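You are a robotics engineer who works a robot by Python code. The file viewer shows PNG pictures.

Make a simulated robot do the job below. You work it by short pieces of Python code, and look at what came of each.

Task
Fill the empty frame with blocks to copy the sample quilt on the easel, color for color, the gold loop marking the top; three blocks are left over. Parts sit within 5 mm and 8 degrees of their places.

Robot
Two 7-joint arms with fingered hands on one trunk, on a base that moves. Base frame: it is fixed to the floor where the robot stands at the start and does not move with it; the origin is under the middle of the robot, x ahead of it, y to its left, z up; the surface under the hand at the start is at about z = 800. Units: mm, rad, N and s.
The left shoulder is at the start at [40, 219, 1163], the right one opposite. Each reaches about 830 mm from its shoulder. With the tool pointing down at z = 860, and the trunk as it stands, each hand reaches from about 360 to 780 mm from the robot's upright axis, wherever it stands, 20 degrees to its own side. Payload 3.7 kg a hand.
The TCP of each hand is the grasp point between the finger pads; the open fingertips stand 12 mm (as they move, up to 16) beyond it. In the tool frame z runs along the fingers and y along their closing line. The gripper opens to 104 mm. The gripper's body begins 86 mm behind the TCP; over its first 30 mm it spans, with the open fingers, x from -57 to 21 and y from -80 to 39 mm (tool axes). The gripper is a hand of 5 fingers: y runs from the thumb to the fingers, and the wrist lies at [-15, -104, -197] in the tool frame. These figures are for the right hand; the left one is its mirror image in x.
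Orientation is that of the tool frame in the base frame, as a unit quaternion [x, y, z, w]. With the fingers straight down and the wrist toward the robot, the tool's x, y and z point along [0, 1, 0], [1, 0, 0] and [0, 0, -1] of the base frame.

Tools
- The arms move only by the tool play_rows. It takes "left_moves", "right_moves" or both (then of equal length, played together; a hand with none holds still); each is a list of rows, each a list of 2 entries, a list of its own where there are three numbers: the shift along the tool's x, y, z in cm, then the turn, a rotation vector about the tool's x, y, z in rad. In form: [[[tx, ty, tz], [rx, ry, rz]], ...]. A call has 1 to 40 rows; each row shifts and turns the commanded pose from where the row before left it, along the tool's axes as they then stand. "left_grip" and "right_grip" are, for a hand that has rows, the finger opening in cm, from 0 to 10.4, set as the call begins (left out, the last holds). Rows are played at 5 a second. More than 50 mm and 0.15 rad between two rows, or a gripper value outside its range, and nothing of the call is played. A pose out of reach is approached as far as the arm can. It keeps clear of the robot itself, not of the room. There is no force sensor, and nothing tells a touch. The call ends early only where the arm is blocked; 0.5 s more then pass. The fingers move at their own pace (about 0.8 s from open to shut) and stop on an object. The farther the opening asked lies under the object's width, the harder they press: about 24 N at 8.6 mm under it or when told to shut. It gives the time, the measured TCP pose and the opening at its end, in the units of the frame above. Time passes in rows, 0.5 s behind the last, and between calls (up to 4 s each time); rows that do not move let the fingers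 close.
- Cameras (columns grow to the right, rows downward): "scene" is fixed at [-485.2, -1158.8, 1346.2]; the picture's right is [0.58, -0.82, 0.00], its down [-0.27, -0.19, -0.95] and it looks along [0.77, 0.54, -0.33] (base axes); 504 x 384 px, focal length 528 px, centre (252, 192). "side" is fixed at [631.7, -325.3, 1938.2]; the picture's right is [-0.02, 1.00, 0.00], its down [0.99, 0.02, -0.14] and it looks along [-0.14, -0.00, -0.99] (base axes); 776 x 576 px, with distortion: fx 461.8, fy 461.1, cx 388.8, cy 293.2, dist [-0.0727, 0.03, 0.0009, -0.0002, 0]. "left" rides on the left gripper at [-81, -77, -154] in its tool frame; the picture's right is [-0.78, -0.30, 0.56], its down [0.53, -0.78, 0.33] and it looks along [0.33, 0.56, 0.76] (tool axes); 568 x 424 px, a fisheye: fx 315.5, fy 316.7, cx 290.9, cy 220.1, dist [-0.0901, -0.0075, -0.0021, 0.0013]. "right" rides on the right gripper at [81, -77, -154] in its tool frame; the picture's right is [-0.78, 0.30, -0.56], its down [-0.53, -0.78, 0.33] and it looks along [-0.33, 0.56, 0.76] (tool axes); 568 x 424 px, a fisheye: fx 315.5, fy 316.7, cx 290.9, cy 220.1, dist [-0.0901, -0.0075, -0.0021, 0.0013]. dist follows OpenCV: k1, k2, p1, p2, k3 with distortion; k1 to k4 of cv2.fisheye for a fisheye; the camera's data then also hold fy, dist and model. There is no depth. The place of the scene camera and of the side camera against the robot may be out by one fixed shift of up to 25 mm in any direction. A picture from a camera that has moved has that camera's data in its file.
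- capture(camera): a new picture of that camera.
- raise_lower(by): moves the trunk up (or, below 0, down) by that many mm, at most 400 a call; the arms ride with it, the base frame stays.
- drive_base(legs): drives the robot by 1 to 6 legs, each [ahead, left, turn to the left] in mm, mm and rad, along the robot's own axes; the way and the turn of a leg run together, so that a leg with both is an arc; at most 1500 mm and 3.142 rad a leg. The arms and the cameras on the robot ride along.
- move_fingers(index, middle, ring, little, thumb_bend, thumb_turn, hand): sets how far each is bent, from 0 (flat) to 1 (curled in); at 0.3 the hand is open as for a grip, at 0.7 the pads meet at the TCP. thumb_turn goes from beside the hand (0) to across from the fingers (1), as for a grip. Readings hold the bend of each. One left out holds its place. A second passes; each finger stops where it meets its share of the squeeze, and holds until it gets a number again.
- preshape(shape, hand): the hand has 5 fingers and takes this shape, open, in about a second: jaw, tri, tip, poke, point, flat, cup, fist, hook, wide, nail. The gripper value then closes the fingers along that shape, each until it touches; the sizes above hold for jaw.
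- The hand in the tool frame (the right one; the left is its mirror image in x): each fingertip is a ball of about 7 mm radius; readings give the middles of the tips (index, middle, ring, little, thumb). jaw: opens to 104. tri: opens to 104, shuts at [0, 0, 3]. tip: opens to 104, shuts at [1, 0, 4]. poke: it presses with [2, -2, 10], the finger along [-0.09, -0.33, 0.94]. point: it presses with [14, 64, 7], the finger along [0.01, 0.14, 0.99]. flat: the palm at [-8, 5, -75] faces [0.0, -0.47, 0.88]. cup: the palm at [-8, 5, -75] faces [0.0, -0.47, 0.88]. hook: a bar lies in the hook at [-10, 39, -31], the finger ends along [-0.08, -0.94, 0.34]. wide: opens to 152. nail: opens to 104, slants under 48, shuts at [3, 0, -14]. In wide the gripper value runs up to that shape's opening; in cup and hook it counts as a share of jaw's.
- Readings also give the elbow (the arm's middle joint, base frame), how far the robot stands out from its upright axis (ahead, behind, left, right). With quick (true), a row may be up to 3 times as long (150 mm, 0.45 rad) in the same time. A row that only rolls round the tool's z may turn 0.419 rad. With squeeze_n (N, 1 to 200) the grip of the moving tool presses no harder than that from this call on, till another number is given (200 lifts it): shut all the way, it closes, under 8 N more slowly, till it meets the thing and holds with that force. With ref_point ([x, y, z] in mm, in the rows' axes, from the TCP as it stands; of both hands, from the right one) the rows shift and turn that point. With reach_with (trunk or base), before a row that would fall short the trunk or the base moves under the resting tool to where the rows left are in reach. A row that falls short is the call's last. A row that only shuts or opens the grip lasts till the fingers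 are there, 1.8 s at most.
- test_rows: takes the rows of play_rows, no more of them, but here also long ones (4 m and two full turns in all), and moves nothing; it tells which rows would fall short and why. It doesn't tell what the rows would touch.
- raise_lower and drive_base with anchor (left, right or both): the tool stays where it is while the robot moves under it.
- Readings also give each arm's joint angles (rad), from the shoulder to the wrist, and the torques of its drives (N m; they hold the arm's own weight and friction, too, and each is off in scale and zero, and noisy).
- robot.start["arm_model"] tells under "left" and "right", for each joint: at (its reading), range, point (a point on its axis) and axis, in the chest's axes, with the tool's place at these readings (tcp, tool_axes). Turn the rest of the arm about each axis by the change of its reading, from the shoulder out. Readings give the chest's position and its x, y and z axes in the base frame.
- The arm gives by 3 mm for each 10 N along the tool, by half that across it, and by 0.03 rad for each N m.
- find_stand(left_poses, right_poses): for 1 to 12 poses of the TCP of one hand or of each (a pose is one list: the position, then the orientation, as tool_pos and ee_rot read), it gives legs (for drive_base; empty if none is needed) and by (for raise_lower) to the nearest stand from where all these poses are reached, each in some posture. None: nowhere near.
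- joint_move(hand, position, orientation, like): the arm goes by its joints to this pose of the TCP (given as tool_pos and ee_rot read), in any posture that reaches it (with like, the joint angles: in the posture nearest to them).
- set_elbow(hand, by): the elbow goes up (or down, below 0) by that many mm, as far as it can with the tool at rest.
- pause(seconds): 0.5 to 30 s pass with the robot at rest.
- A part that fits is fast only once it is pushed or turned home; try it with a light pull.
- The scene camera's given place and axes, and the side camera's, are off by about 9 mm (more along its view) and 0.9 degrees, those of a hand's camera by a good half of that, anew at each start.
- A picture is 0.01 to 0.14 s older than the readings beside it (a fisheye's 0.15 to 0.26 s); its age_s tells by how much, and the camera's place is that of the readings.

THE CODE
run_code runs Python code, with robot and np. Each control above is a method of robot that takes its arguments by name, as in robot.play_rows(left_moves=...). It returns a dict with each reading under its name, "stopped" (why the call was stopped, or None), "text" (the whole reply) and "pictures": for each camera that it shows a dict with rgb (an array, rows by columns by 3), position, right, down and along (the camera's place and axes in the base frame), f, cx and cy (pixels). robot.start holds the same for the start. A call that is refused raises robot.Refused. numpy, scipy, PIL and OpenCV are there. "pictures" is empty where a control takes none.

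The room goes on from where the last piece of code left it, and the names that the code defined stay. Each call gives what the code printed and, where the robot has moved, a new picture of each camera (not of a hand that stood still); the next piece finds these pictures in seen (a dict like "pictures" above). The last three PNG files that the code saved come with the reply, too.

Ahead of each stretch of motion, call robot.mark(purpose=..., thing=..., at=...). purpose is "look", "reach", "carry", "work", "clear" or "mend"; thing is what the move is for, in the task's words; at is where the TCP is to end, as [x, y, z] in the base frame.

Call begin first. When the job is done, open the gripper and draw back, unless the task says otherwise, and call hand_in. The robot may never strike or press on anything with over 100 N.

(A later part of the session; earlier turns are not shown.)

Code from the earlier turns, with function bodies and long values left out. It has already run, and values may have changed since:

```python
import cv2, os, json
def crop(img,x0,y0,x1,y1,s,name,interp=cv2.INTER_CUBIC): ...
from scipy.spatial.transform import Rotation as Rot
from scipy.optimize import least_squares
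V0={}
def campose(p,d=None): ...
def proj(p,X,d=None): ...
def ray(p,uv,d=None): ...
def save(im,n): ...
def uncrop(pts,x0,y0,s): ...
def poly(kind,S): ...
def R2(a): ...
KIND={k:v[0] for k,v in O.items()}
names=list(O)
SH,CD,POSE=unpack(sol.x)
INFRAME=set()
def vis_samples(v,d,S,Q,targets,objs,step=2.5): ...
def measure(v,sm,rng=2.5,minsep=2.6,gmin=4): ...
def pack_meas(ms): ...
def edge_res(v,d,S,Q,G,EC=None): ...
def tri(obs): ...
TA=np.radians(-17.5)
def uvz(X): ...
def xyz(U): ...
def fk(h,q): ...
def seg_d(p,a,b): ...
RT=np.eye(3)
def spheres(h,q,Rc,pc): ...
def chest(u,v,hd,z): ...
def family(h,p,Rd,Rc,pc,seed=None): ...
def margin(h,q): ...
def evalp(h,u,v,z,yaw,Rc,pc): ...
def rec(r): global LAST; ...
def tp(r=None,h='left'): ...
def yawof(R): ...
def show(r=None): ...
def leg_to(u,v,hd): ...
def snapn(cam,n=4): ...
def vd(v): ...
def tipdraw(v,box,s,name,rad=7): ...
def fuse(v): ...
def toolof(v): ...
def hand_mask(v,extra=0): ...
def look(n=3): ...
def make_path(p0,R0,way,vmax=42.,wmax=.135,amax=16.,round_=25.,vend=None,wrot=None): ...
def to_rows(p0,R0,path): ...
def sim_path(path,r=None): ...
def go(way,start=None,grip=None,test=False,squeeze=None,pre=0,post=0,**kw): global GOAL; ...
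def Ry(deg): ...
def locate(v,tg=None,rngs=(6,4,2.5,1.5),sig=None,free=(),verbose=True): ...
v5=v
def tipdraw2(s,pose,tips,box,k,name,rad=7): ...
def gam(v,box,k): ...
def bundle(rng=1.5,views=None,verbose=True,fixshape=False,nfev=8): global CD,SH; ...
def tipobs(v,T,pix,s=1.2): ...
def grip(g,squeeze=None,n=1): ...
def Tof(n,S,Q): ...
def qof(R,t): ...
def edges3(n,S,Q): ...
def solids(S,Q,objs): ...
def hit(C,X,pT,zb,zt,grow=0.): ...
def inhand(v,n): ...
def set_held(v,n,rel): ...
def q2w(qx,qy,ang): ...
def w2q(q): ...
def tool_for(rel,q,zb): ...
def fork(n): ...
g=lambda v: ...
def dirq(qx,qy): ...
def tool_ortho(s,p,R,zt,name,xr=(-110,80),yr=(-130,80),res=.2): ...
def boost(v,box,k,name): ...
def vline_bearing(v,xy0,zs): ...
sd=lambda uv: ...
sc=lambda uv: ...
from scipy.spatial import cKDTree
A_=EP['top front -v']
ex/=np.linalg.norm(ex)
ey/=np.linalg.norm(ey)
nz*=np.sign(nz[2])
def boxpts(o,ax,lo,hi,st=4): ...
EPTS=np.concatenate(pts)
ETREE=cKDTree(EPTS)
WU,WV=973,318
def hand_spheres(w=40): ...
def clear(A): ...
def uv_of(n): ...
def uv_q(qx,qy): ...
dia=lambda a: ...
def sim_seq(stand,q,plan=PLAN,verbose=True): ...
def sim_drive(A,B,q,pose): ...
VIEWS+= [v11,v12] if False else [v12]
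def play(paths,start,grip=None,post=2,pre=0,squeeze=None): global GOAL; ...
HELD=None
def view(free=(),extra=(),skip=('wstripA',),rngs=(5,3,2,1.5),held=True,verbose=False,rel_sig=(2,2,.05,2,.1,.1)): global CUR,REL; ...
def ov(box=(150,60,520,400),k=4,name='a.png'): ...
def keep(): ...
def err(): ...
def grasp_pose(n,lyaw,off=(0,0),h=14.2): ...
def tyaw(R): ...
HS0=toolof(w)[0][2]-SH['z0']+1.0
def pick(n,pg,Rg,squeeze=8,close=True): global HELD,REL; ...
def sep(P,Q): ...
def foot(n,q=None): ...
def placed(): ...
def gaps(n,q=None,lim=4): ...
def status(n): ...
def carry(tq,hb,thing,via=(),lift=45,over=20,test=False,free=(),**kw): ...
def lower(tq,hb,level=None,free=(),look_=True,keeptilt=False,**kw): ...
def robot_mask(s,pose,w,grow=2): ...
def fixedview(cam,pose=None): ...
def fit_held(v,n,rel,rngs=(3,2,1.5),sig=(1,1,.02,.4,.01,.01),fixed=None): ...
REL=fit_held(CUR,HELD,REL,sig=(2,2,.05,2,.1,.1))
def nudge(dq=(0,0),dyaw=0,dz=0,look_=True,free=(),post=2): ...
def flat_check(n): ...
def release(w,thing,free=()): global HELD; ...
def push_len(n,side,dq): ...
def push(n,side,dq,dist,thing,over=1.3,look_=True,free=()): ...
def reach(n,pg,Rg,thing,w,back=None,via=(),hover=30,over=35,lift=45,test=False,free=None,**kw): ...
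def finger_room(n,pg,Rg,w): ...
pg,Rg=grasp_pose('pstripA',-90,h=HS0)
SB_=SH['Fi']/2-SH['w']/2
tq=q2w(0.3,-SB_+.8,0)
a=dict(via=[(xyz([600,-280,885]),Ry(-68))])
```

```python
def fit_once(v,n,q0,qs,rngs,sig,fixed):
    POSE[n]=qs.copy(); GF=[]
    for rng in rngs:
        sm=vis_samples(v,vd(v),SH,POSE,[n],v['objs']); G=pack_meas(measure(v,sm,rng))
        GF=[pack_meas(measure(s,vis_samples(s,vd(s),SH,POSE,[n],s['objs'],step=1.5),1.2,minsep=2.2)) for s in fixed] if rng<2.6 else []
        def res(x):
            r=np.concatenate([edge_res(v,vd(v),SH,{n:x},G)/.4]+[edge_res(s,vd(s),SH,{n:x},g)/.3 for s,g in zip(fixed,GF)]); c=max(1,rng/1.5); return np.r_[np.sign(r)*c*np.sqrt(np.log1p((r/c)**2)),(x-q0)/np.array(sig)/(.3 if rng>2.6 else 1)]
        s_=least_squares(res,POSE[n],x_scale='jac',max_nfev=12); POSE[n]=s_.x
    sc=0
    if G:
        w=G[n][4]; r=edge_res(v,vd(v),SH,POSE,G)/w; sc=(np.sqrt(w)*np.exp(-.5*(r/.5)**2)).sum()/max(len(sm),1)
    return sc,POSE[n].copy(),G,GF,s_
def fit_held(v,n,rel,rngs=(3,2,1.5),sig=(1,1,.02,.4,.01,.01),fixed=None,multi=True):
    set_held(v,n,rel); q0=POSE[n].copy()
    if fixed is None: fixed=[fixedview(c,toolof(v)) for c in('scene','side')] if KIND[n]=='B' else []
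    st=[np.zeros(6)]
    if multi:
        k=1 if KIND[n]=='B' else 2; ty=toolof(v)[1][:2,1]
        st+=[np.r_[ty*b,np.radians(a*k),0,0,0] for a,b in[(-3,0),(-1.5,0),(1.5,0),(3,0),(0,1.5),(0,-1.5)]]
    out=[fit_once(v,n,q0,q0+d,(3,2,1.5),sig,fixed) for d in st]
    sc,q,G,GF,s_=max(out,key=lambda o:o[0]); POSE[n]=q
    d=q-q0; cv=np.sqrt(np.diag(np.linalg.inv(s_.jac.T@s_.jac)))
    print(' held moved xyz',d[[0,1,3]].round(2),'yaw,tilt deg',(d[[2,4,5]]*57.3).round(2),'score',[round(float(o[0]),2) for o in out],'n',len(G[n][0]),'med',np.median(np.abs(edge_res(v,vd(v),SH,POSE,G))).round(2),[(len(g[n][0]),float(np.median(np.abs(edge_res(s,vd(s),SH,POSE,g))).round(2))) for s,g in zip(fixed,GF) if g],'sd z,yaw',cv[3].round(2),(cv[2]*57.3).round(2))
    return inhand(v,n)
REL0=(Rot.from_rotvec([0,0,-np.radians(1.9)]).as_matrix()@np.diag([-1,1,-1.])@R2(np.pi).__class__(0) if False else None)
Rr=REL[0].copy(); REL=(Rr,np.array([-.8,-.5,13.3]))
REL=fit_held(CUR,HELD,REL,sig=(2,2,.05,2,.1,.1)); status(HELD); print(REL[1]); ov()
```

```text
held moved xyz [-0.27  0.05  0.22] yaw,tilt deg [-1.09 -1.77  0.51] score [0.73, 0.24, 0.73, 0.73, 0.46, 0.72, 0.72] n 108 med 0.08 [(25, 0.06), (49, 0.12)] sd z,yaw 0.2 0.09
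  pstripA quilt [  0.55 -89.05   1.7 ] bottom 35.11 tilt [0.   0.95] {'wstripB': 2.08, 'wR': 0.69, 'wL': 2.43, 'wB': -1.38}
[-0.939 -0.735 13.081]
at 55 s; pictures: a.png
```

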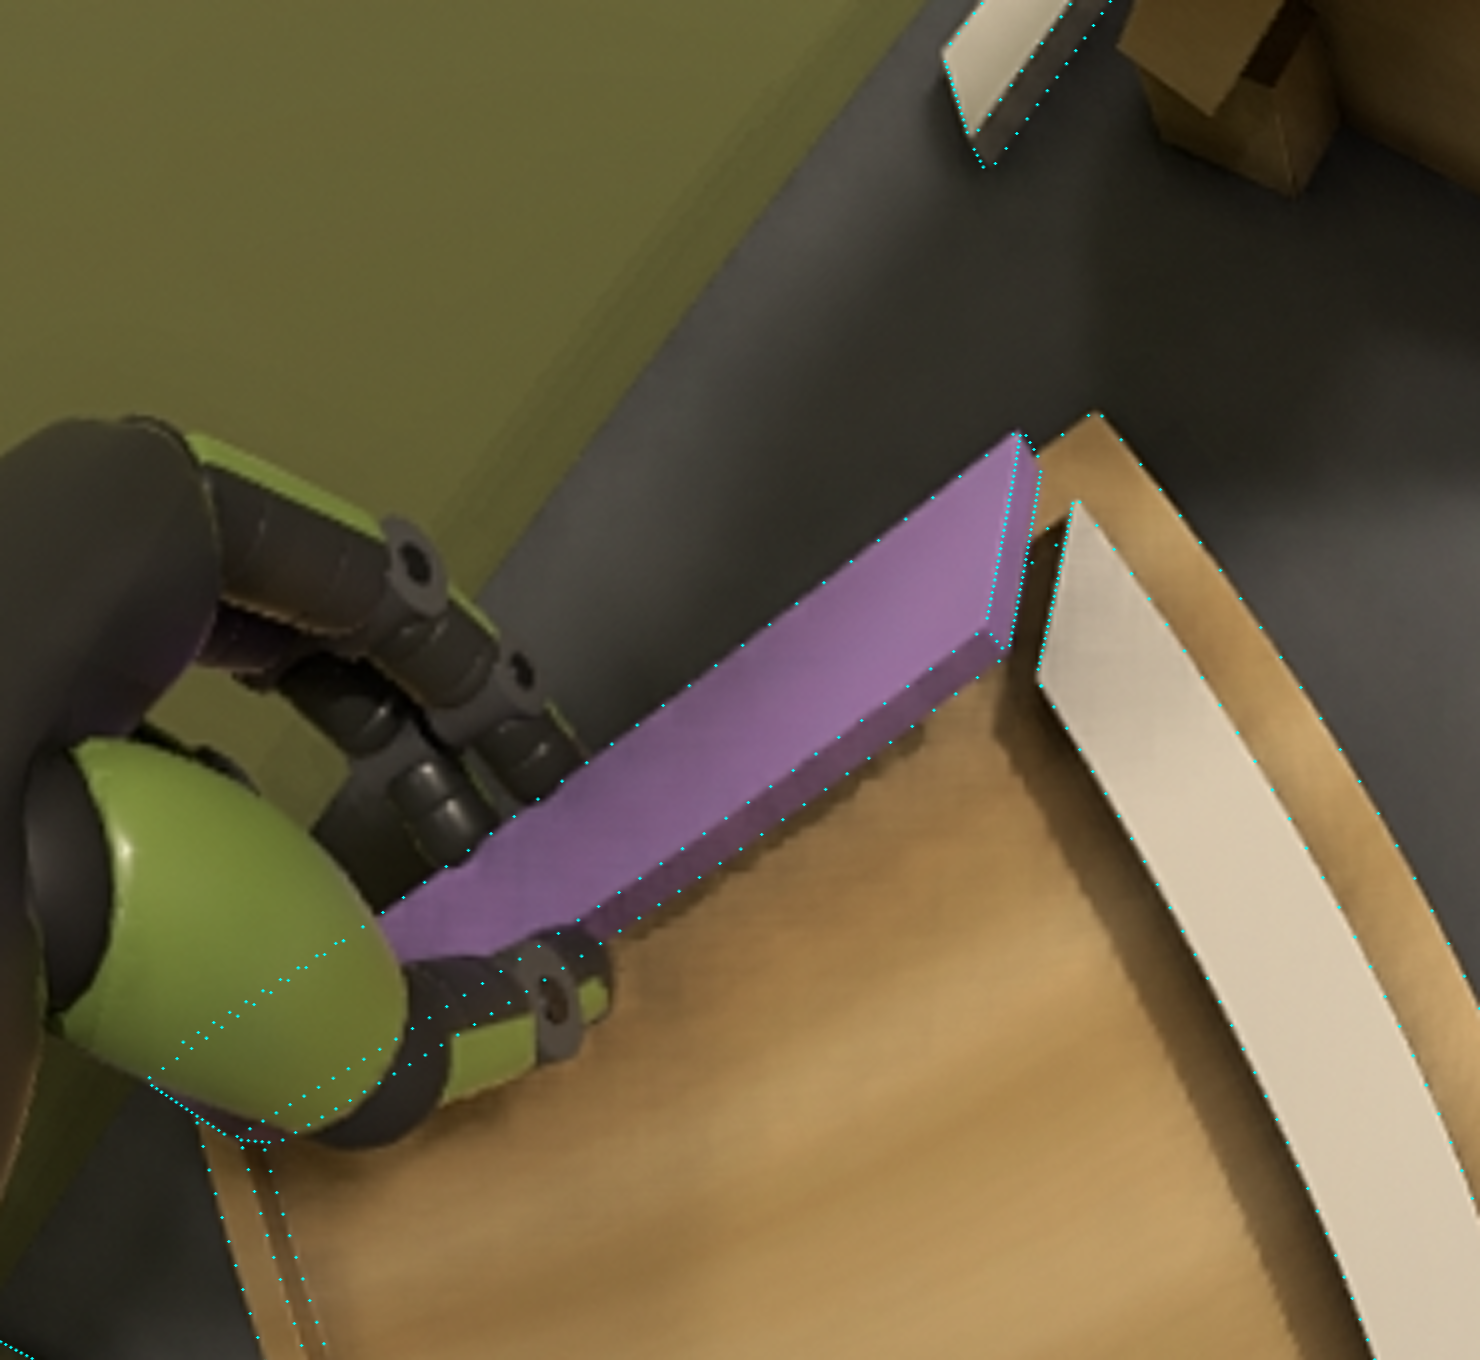

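```python
tq=q2w(0.4,-SB_+.3,.4); print(gaps('pstripA',tq))
lower(tq,25,level=30); ov()
```

```text
{'wstripB': 1.76, 'wR': 1.05, 'wL': 2.0, 'wB': -0.4}
 dv [ 0.6 -0.2 -1.4] [-0.  -1.3  1. ] {} n 201
 held moved xyz [ 0.06  0.07 -0.33] yaw,tilt deg [0.15 0.27 0.15] score [0.69, 0.29, 0.68, 0.69, 0.32, 0.51, 0.69] n 106 med 0.1 [(21, 0.09), (50, 0.18)] sd z,yaw 0.23 0.1
 track err [-0.25 -0.45 -0.33] [-1.8  1.2  2.4] tq [4.08, -0.2, 0.72]
  pstripA quilt [ -0.05 -90.41   0.68] bottom 24.34 tilt [0.28 0.01] {'wstripB': 1.75, 'wR': 1.45, 'wL': 1.61, 'wB': -0.98}
at 57 s; pictures: scene, left, side, a.png
```

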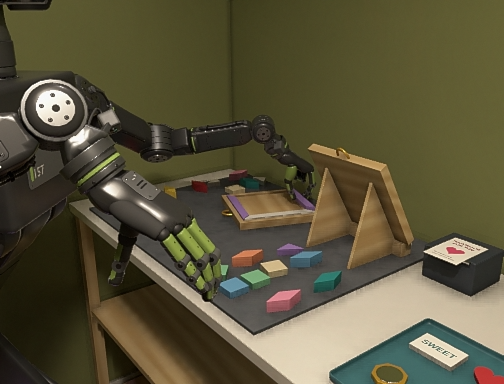

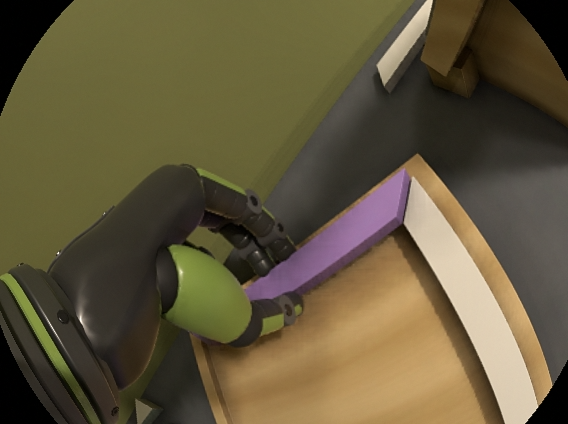

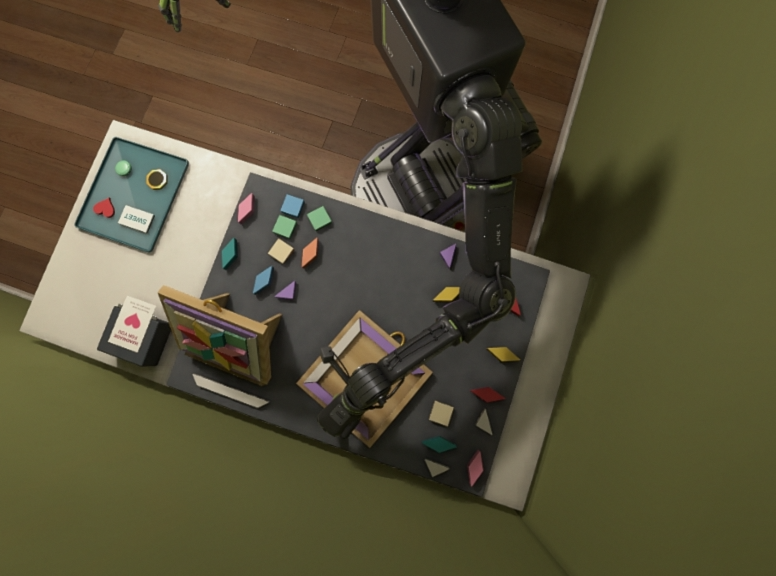

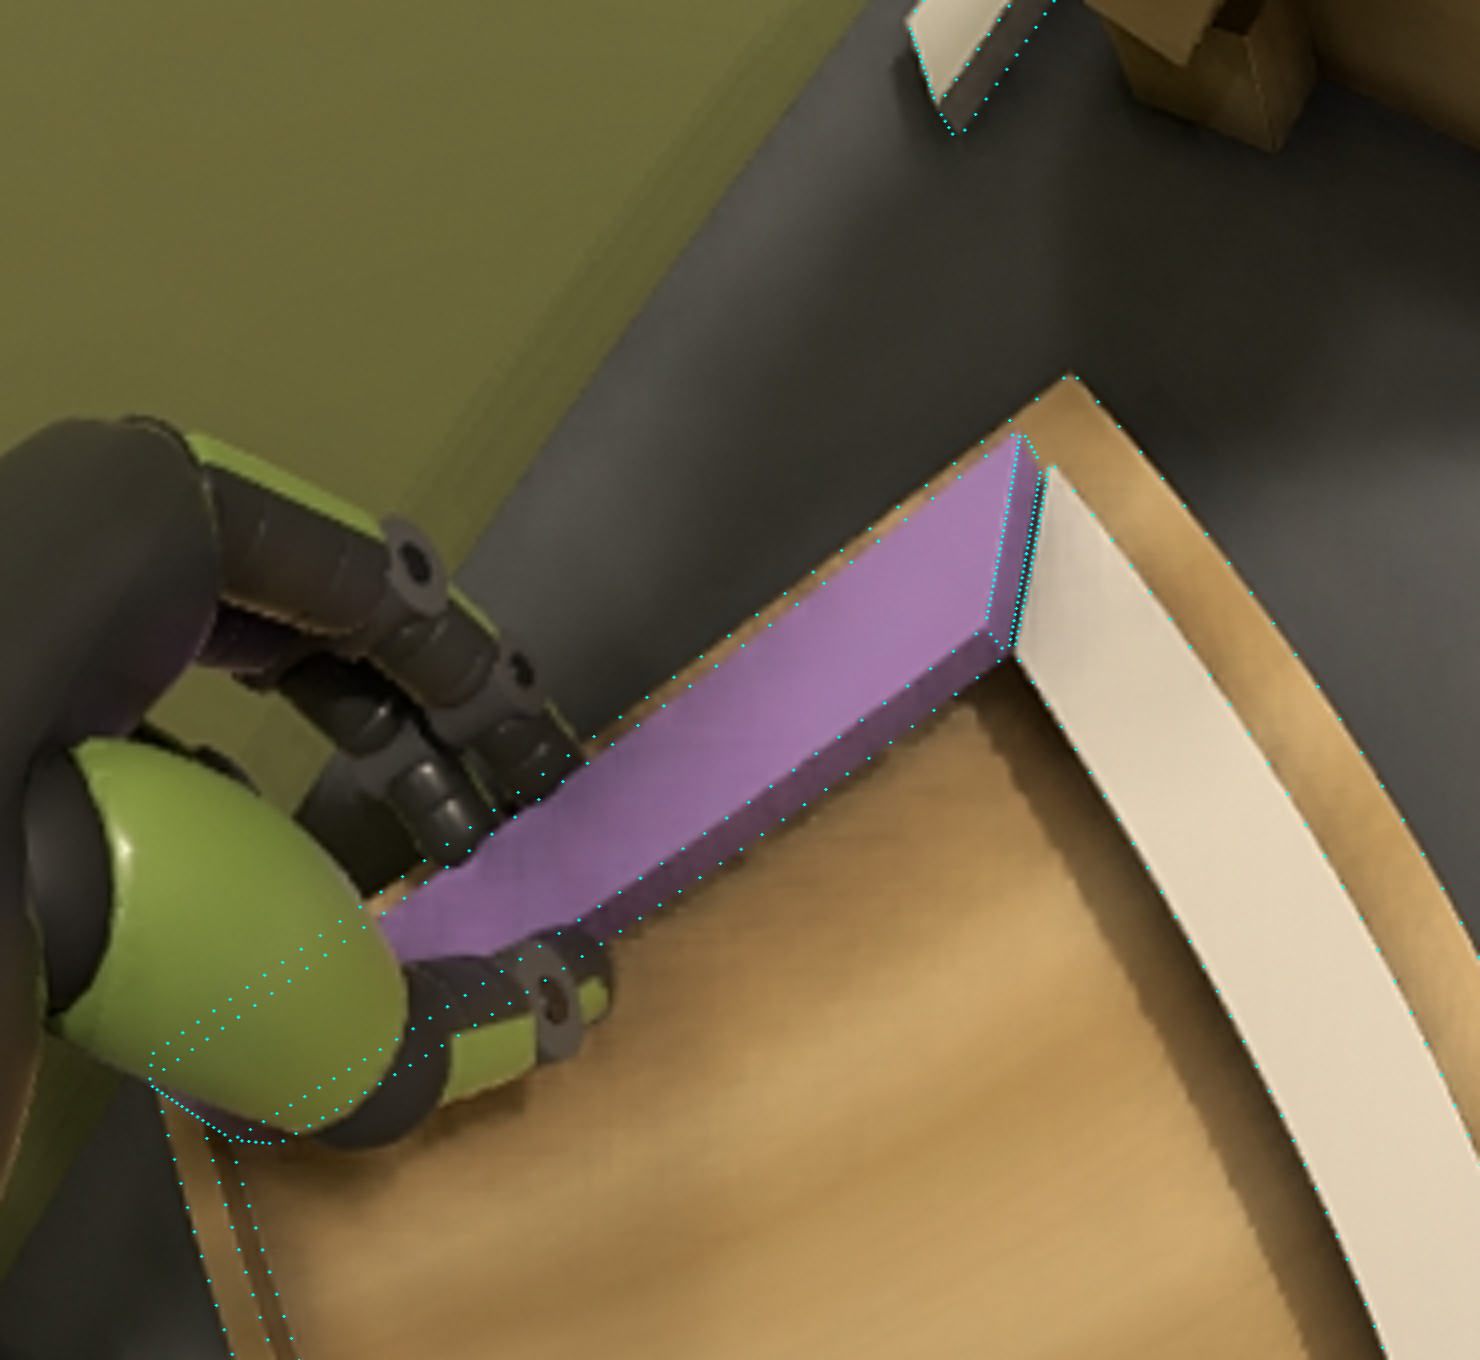

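```python
tq=q2w(0.,-SB_+.8,0); print(gaps('pstripA',tq))
lower(tq,21.2,level=23.6); ov()
```

```text
{'wstripB': 0.77, 'wR': 1.52, 'wL': 1.52, 'wB': 0.8}
 dv [-0.5  0.2 -0.4] [ 0.3 -0.9  1.3] {} n 199
 held moved xyz [-0.59  0.35  0.88] yaw,tilt deg [-0.38  0.11  1.23] score [0.75, 0.35, 0.69, 0.75, 0.18, 0.75, 0.75] n 90 med 0.09 [(18, 0.43), (49, 0.18)] sd z,yaw 0.24 0.1
 track err [ 0.08 -0.2   0.35] [-0.6  1.3 -2.2] tq [4.02, -0.13, 0.65]
  pstripA quilt [ -0.23 -89.32  -0.51] bottom 22.43 tilt [1.06 0.78] {'wstripB': -0.43, 'wR': 1.84, 'wL': 1.2, 'wB': 0.42}
at 58 s; pictures: scene, side, a.png
```

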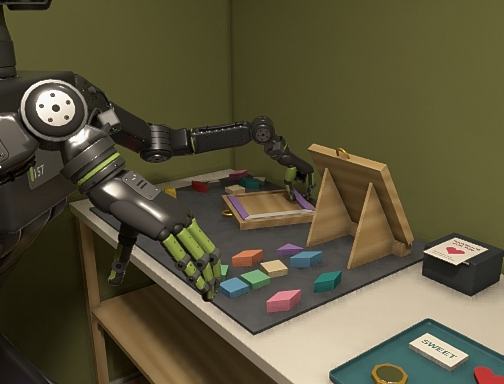

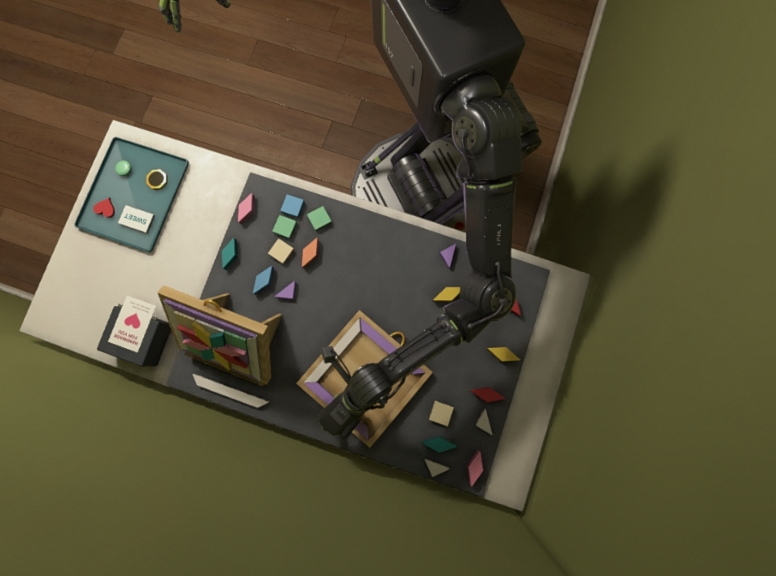

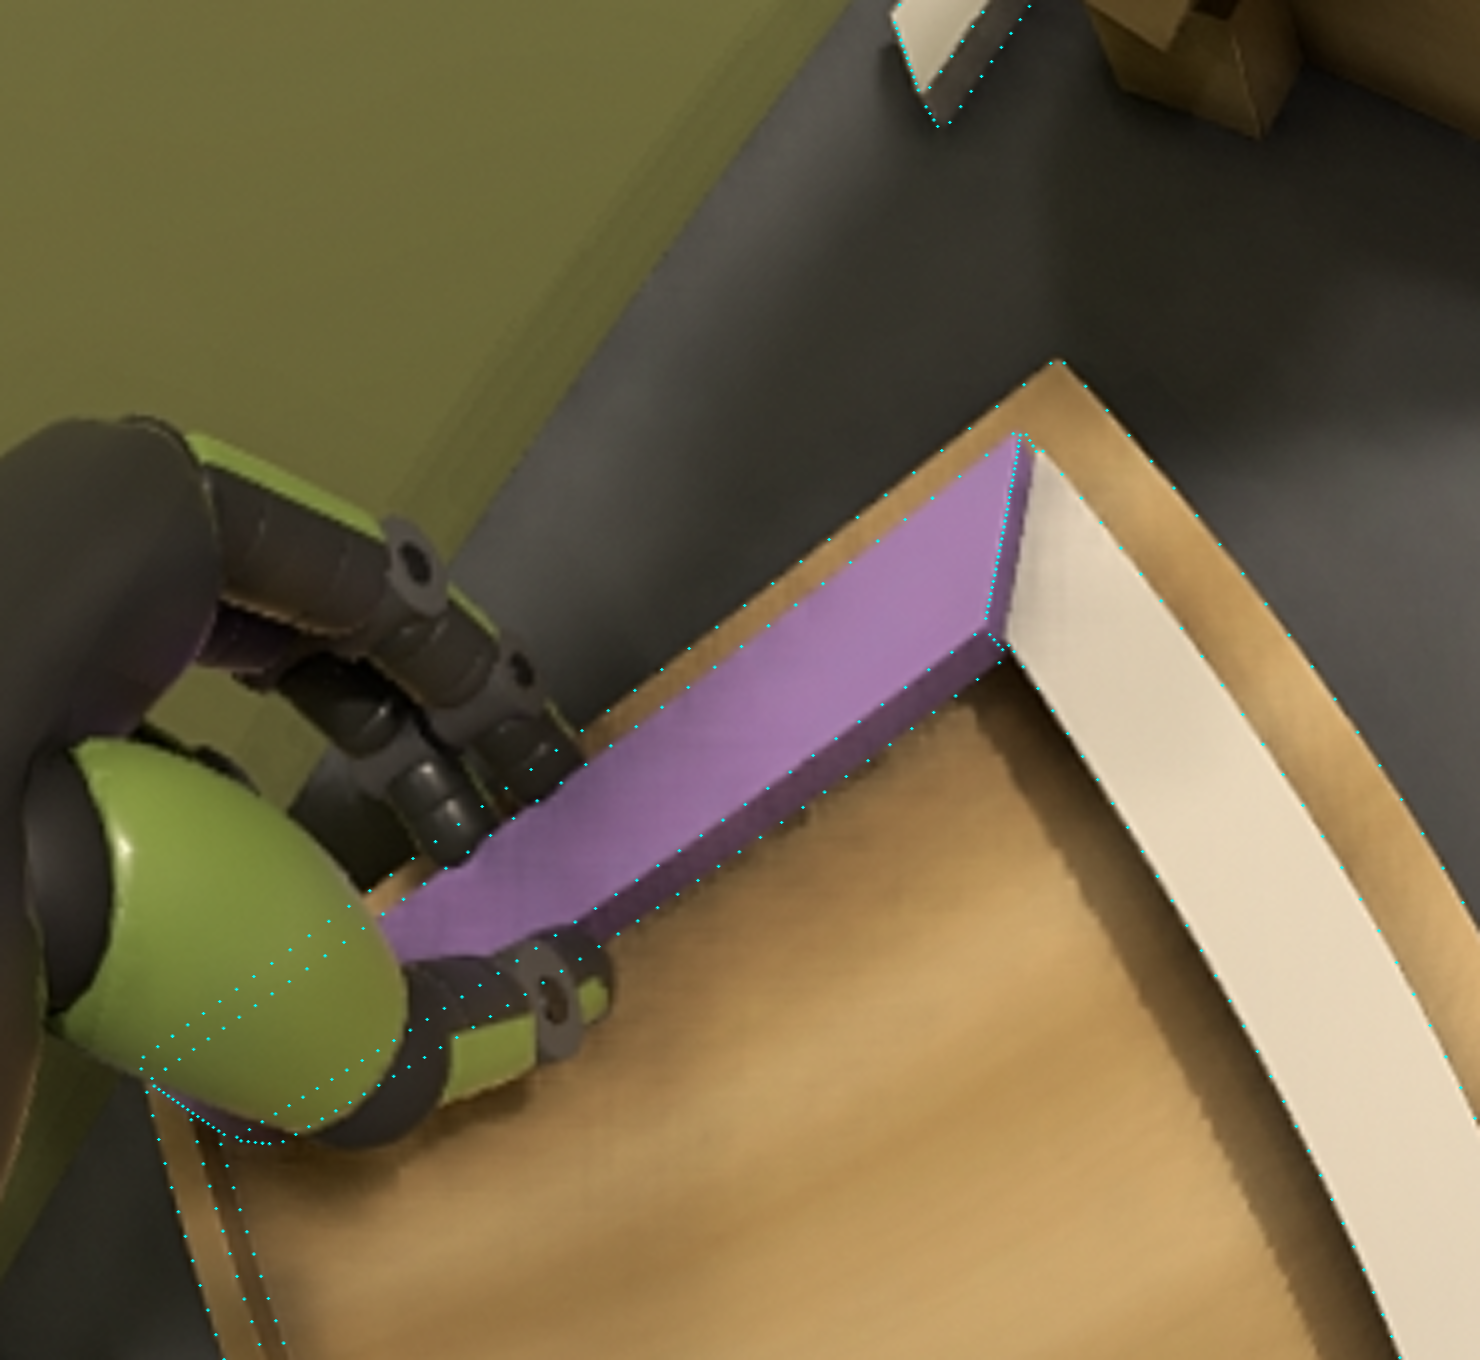

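```python
POSE[HELD]=q2w(0,-SB_+.8,0)
dz,tl=release(2.8,'purple border strip'); print(dz,tl)
if abs(dz)<1 and tl<2: push('pstripA','thumb',(0,-1),SB_+w2q(POSE['pstripA'])[1],'purple border strip',over=1.0,free=['wstripB']); status('wstripB')
ov()
```

```text
pstripA moved [-2.86 -2.19] 0.44
 dv [-0.4  0.3 -0.6] [-1.7 -0.2  2.3] {'pstripA': (74, 0.1)} n 257
  pstripA quilt [ -3.5  -88.99   0.44] bottom 15.22 tilt None {'wstripB': -1.91, 'wL': -1.9, 'wB': 0.86}
 held moved xyz [ 1.71  1.54 -0.67] yaw,tilt deg [-0.57 -0.71  0.73] score [0.82, 0.67, 0.82, 0.78, 0.82, 0.78, 0.82] n 88 med 0.09 [(19, 0.12), (48, 0.32)] sd z,yaw 0.23 0.1
  pstripA quilt [ -1.23 -89.34  -0.13] bottom 14.55 tilt [0.11 1.01] {'wstripB': -0.62, 'wR': 2.77, 'wL': 0.26, 'wB': 1.06}
-0.6660594213857287 1.0182033356613267
 push: free travel 4.85 ball above top 5.2
   pstripA moved [3.43 2.01] -0.4
   wstripB moved [ 0.28 -0.27] -0.01
 dv [-0.1  0.1 -0.4] [0.3 0.3 2.1] {'pstripA': (83, 0.07), 'wstripB': (63, 0.04)} n 260
 track err [-0.34  0.1   0.42] [ 1.4 -0.   0. ] tq [4.66, -0.17, 0.69]
  pstripA quilt [  0.22 -90.37   0.04] bottom 15.22 tilt None {'wstripB': 1.12, 'wR': 1.29, 'wL': 1.75, 'wB': 0.18}
  wstripB quilt [-90.32  -1.16 -89.99] bottom 15.22 tilt None {'pstripA': 1.12, 'pstripB': 3.32, 'wL': 0.27, 'wT': 2.68, 'wB': 0.36}
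at 61 s; pictures: scene, left, side, a.png
```

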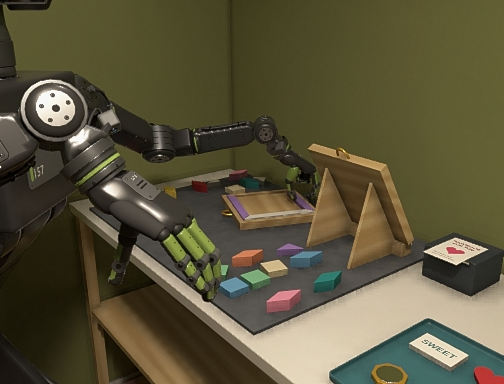

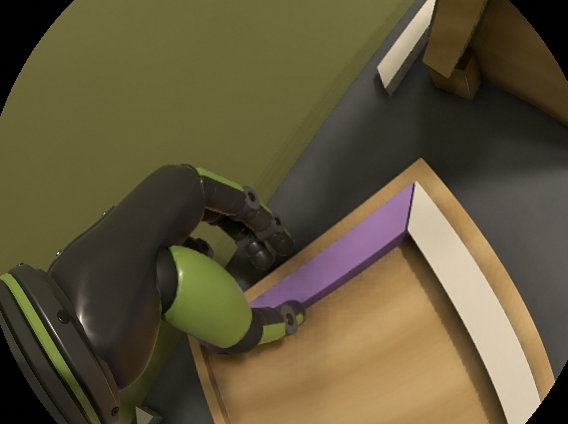

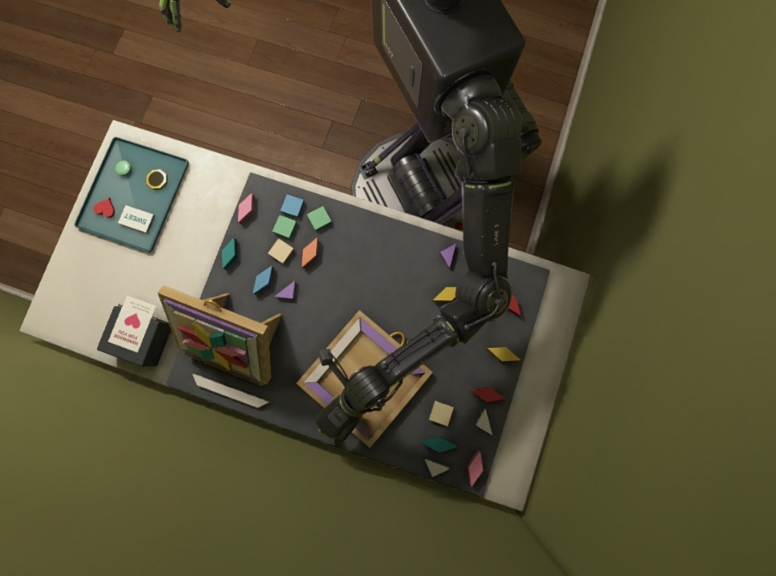

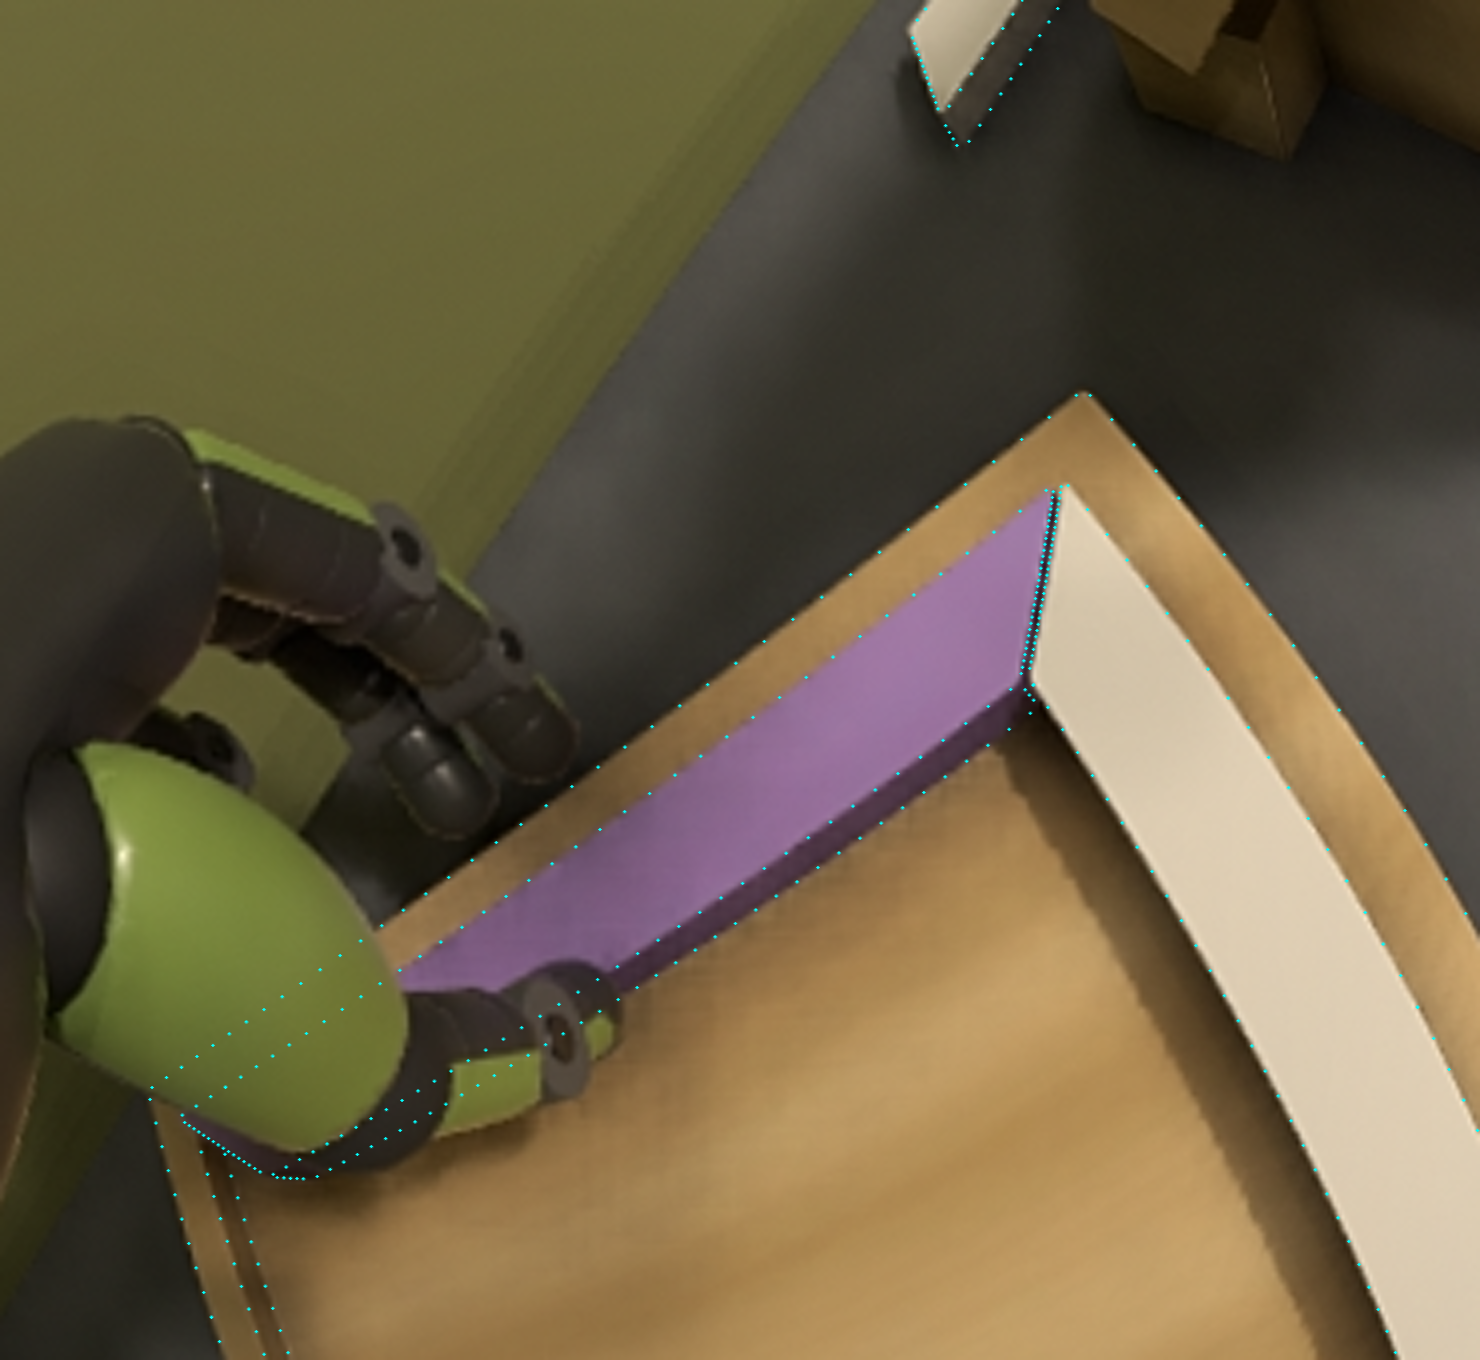

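```python
CUR['tg']=CUR['tg']+['wstripA']; keep(); fork('pstripA'); fork('wstripB'); fork('pstripB')
def rebundle(n=1):
    f0=POSE['frame'].copy(); loc={m:w2q(POSE[m]) for m in names if m in INFRAME and m!=HELD}
    for k in range(n): bundle(1.5,verbose=k==n-1)
    for m,w in loc.items(): POSE[m]=q2w(*w)
rebundle(2)
EP={}
for nm,p_,q_ in [('top back +v',(822,355),(912,36)),('top front +v',(792,417),(930,15)),('top back -v',(95,73),(1203,125)),('top front -v',(57,127),(1226,97)),('foot +v',(918,272),(908,427)),('foot -v',(553,130),(1072,516)),('bottom front -v',(212,520),(1335,397))]:
    X,e=tri([(V0['side'],CD['side'],uncrop(p_,150,275,7)),(V0['scene'],CD['scene'],uncrop(q_,80,140,4))]); EP[nm]=uvz(X)
def build_easel():
    global EPTS,ETREE,A_,ex,ey,nz
    A_=EP['top front -v']; ex=EP['top front +v']-A_; ex[2]=0; ex/=np.linalg.norm(ex); ey=EP['bottom front -v']-A_; ey-=ex*(ey@ex); ey/=np.linalg.norm(ey); nz=np.cross(ey,ex); nz*=np.sign(nz[2])
    pts=[boxpts(A_,[ex,ey,nz],[0,0,-22],[228,228,0],3),boxpts(A_,[ex,ey,nz],[12,12,0],[216,216,5],3),boxpts(A_,[ex,ey,nz],[34,34,0],[194,194,9],3),boxpts(A_,[ex,ey,nz],[34,80,0],[194,148,17.5],3),boxpts(A_,[ex,ey,nz],[80,34,0],[148,194,17.5],3),boxpts(A_,[ex,ey,nz],[96,-22,-14],[132,0,-8])]
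    eu=np.array([ex[1],-ex[0],0]); pts.append(boxpts(np.r_[A_[:2],808],[eu,ex,[0,0,1]],[85,10,0],[118,218,35]))
    for f in('foot +v','foot -v'):
        F=EP[f]; top=F+eu*50+[0,0,200]; b2=F+eu*135
        for a in np.linspace(0,1,55):
            for b in np.linspace(0,1-a,max(2,int(36*(1-a)))):
                for dv_ in(-4,4): pts.append((F+a*(top-F)+b*(b2-F)+ex*dv_)[None])
    EPTS=np.concatenate(pts); ETREE=cKDTree(EPTS)
build_easel()
def easel_ov(v,box,k,name):
    im=np.clip(255*(crop(v['rgb'],*box,k,name)/255.)**.6,0,255).astype(np.uint8).copy(); Rc,C=campose(v,vd(v))
    cs=[(x,y,z) for x in(0,228) for y in(0,228) for z in(0,-22)]
    for a in cs:
        for b in cs:
            if a<b and sum(i!=j for i,j in zip(a,b))==1:
                X=(A_+(np.array(a)+np.linspace(0,1,60)[:,None]*(np.array(b)-a))@np.array([ex,ey,nz]))@RT
                for u in (proj(v,X,vd(v))-box[:2]+.5)*k: cv2.circle(im,(int(u[0]),int(u[1])),1,(0,255,255),-1)
    save(im,name)
easel_ov(CUR,(350,0,568,160),6,'a.png')
print('wstripA',uv_of('wstripA'),np.degrees(POSE['wstripA'][2]-TA),EP)
def hclear(p,R,w):
    hs=hand_spheres(w); U=(hs[:,:3]@R.T+p)@RT.T; r=hs[:,3]; e=ETREE.query(U)[0]-r; f=WU-U[:,0]-r; t=U[:,2]-r-SH['z0']
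    return 'easel %.0f(%d) far %.0f(%d) mat %.0f(%d)'%(e.min(),e.argmin(),f.min(),f.argmin(),t.min(),t.argmin())
def Rt(yaw,side=0,back=0): return Ry(yaw)@Rot.from_euler('y',-side,degrees=True).as_matrix()@Rot.from_euler('x',-back,degrees=True).as_matrix()
u0=uv_of('wstripA')[0]
for tv in(-380,):
  for side in(15,20,25,30):
    for yaw,back in[(0,0),(0,4),(6,0),(-6,0)]:
        print(tv,side,yaw,back,hclear(xyz([u0,tv,SH['z0']+14.5]),Rt(yaw,side,back),28))
for tv in(-330,-320,-310,-300,-290): print('upright',tv,hclear(xyz([u0,tv,SH['z0']+13.3]),Rt(0),28),hclear(xyz([u0,tv,SH['z0']+45]),Rt(0),28))
print(Rt(0,0,4)[2])
```

```text
{'z0': 809.75, 'sd': 44.89, 'hd': 23.49, 'ss': 45.28, 'hs': 15.37, 'st': 44.89, 'ht': 15.49, 'L': 199.41, 'w': 21.25, 'hb': 11.48, 'Fo': 227.16, 'Fi': 202.47, 'hf': 21.66, 'ff': 15.24}
 med [0.1, 0.09, 0.08, 0.14, 0.08, 0.12, 0.09, 0.08, 0.1, 0.09, 0.09, 0.09, 0.08, 0.1, 0.09, 0.08, 0.07] left [ 6.73 -0.16 -2.81] [-4.3 -5.2 -1.5] sd z0 0.56 frame [ 690.92 -373.31] -39.15
 tips [-0.  -0.2  0.4  0.2  0.1  0.7 -1.4 -0.6  0.4  0.3  1.   0.5 -1.2 -0.4  0.1  1.2  0.4  1.  -1.   0.9  0.4  1.   1.2 -0.8 -0.4 -0.5]
wstripA [ 907.563 -443.069] -90.51024126423334 {'top back +v': array([ 726.253, -350.394, 1039.066]), 'top front +v': array([ 743.666, -348.669, 1049.055]), 'top back -v': array([ 718.333, -576.323, 1038.171]), 'top front -v': array([ 736.031, -575.092, 1049.442]), 'foot +v': array([ 692.527, -391.954,  809.864]), 'foot -v': array([ 686.435, -532.37 ,  808.896]), 'bottom front -v': array([ 848.485, -579.212,  851.929])}
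-380 15 0 0 easel -9(0) far 9(12) mat 17(14)
-380 15 0 4 easel -20(0) far 12(12) mat 17(11)
-380 15 6 0 easel -21(0) far 12(12) mat 17(14)
-380 15 -6 0 easel 3(0) far 8(12) mat 17(14)
-380 20 0 0 easel 2(0) far 9(12) mat 16(14)
-380 20 0 4 easel -7(0) far 12(12) mat 17(11)
-380 20 6 0 easel -11(0) far 12(12) mat 16(14)
-380 20 -6 0 easel 7(11) far 7(12) mat 16(14)
-380 25 0 0 easel 7(11) far 9(12) mat 15(14)
-380 25 0 4 easel 1(18) far 12(12) mat 16(11)
-380 25 6 0 easel 1(0) far 12(12) mat 15(14)
-380 25 -6 0 easel 7(11) far 7(12) mat 15(14)
-380 30 0 0 easel 7(11) far 9(12) mat 14(14)
-380 30 0 4 easel 2(18) far 12(12) mat 16(11)
-380 30 6 0 easel 5(10) far 13(12) mat 14(14)
-380 30 -6 0 easel 7(11) far 7(12) mat 14(14)
upright -330 easel -6(0) far 9(12) mat 17(15) easel 6(0) far 9(12) mat 49(15)
upright -320 easel 1(0) far 9(12) mat 17(15) easel 12(0) far 9(12) mat 49(15)
upright -310 easel 1(18) far 9(12) mat 17(15) easel 19(0) far 9(12) mat 49(15)
upright -300 easel 1(18) far 9(12) mat 17(15) easel 20(18) far 9(12) mat 49(15)
upright -290 easel 1(18) far 9(12) mat 17(15) easel 20(18) far 9(12) mat 49(15)
[ 0.     0.07  -0.998]
at 61 s; pictures: a.png
```

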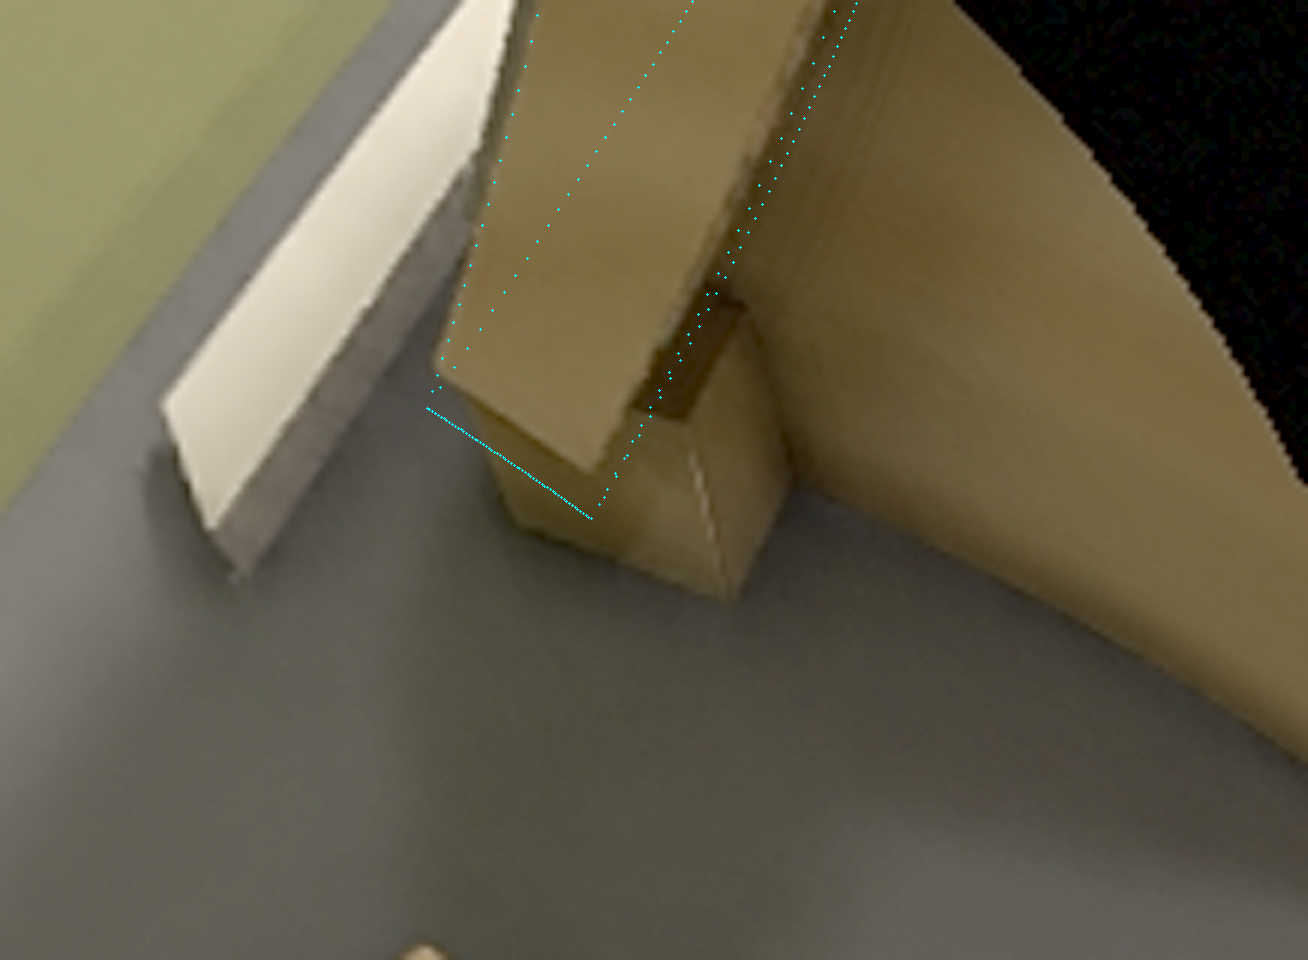

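```python
# thumb and finger outline from the scene picture taken at the first strip
p5,R5=toolof(v5)
def on_toolx(pix,x):
    C,r=ray(V0['scene'],uncrop([pix],88,175,12),CD['scene']); Ct=R5.T@(C-p5); rt=R5.T@r[0]; return (Ct+rt*(x-Ct[0])/rt[0]).round(1)
for nm,pix,x in [('IP',(197,437),-8),('IP out',(165,440),0),('prox out',(128,350),0),('MCP',(160,288),0),('MCP out',(112,288),0),('base out',(120,200),-4),('base top out',(140,110),-6),('ring low',(320,295),30),('idx DIP',(497,403),-17),('idx PIP',(510,298),-17)]: print(nm,on_toolx(pix,x))
# easel board as a frame with six free pose values
KIND['easel']='F'; Re=np.c_[ex,-ey,nz]; Re=RT.T@Re; 
if np.linalg.det(Re)<0: print('handedness!')
POSE['easel']=qof(Re,RT.T@(A_+ex*113.6+ey*113.6-nz*SH['hf']))
EV=[w for w in VIEWS if w['cam']=='left' and np.linalg.norm(w['position'][:2]-POSE['easel'][:2])<480]+[V0['side'],V0['scene']]
for rng in(5,3,2,1.5,1.5):
    Gs=[]
    for w in EV:
        w2=dict(w); 
        if w['cam']=='scene': w2.pop('mask')
        sm=[s for s in vis_samples(w2,vd(w),SH,POSE,['easel'],['easel']) if s[1]<12]; Gs.append(pack_meas(measure(w2,sm,rng if w['cam']=='left' else min(rng,2))))
    s_=least_squares(lambda x:np.concatenate([edge_res(w,vd(w),SH,{'easel':x},g)/.4 for w,g in zip(EV,Gs)]),POSE['easel'],loss='cauchy',f_scale=max(1,rng/1.5),x_scale='jac'); POSE['easel']=s_.x
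print([(len(g['easel'][0]),float(np.median(np.abs(edge_res(w,vd(w),SH,POSE,g))).round(2))) for w,g in zip(EV,Gs) if g])
Re,te=Tof('easel',SH,POSE); h=SH['Fo']/2
for nm,c in [('top front -v',(-h,h)),('top front +v',(h,h)),('bottom front -v',(-h,-h)),('bottom front +v',(h,-h))]:
    X=uvz(Re@[*c,SH['hf']]+te); print(nm,X.round(1),EP.get(nm)); EP[nm]=X
build_easel(); easel_ov(CUR,(350,0,568,160),6,'a.png')
```

```text
IP [ -8.  -36.8 -16.1]
IP out [  0.  -41.3 -14. ]
prox out [  0.  -47.4 -37.4]
MCP [  0.  -38.4 -50.2]
MCP out [  0.  -49.4 -52.7]
base out [ -4.  -46.7 -74.2]
base top out [ -6.  -40.5 -94.6]
ring low [ 30.   10.6 -28.6]
idx DIP [-17.   31.9 -10.2]
idx PIP [-17.   37.5 -34.9]
[(129, 0.16), (124, 0.16), (84, 0.1), (83, 0.16), (182, 0.14), (169, 0.09)]
top front -v [ 735.4 -577.  1049.7] [ 736.031 -575.092 1049.442]
top front +v [ 743.6 -350.  1049.7] [ 743.666 -348.669 1049.055]
bottom front -v [ 848.6 -581.1  852.8] [ 848.485 -579.212  851.929]
bottom front +v [ 856.8 -354.1  852.8] None
at 61 s; pictures: a.png
```

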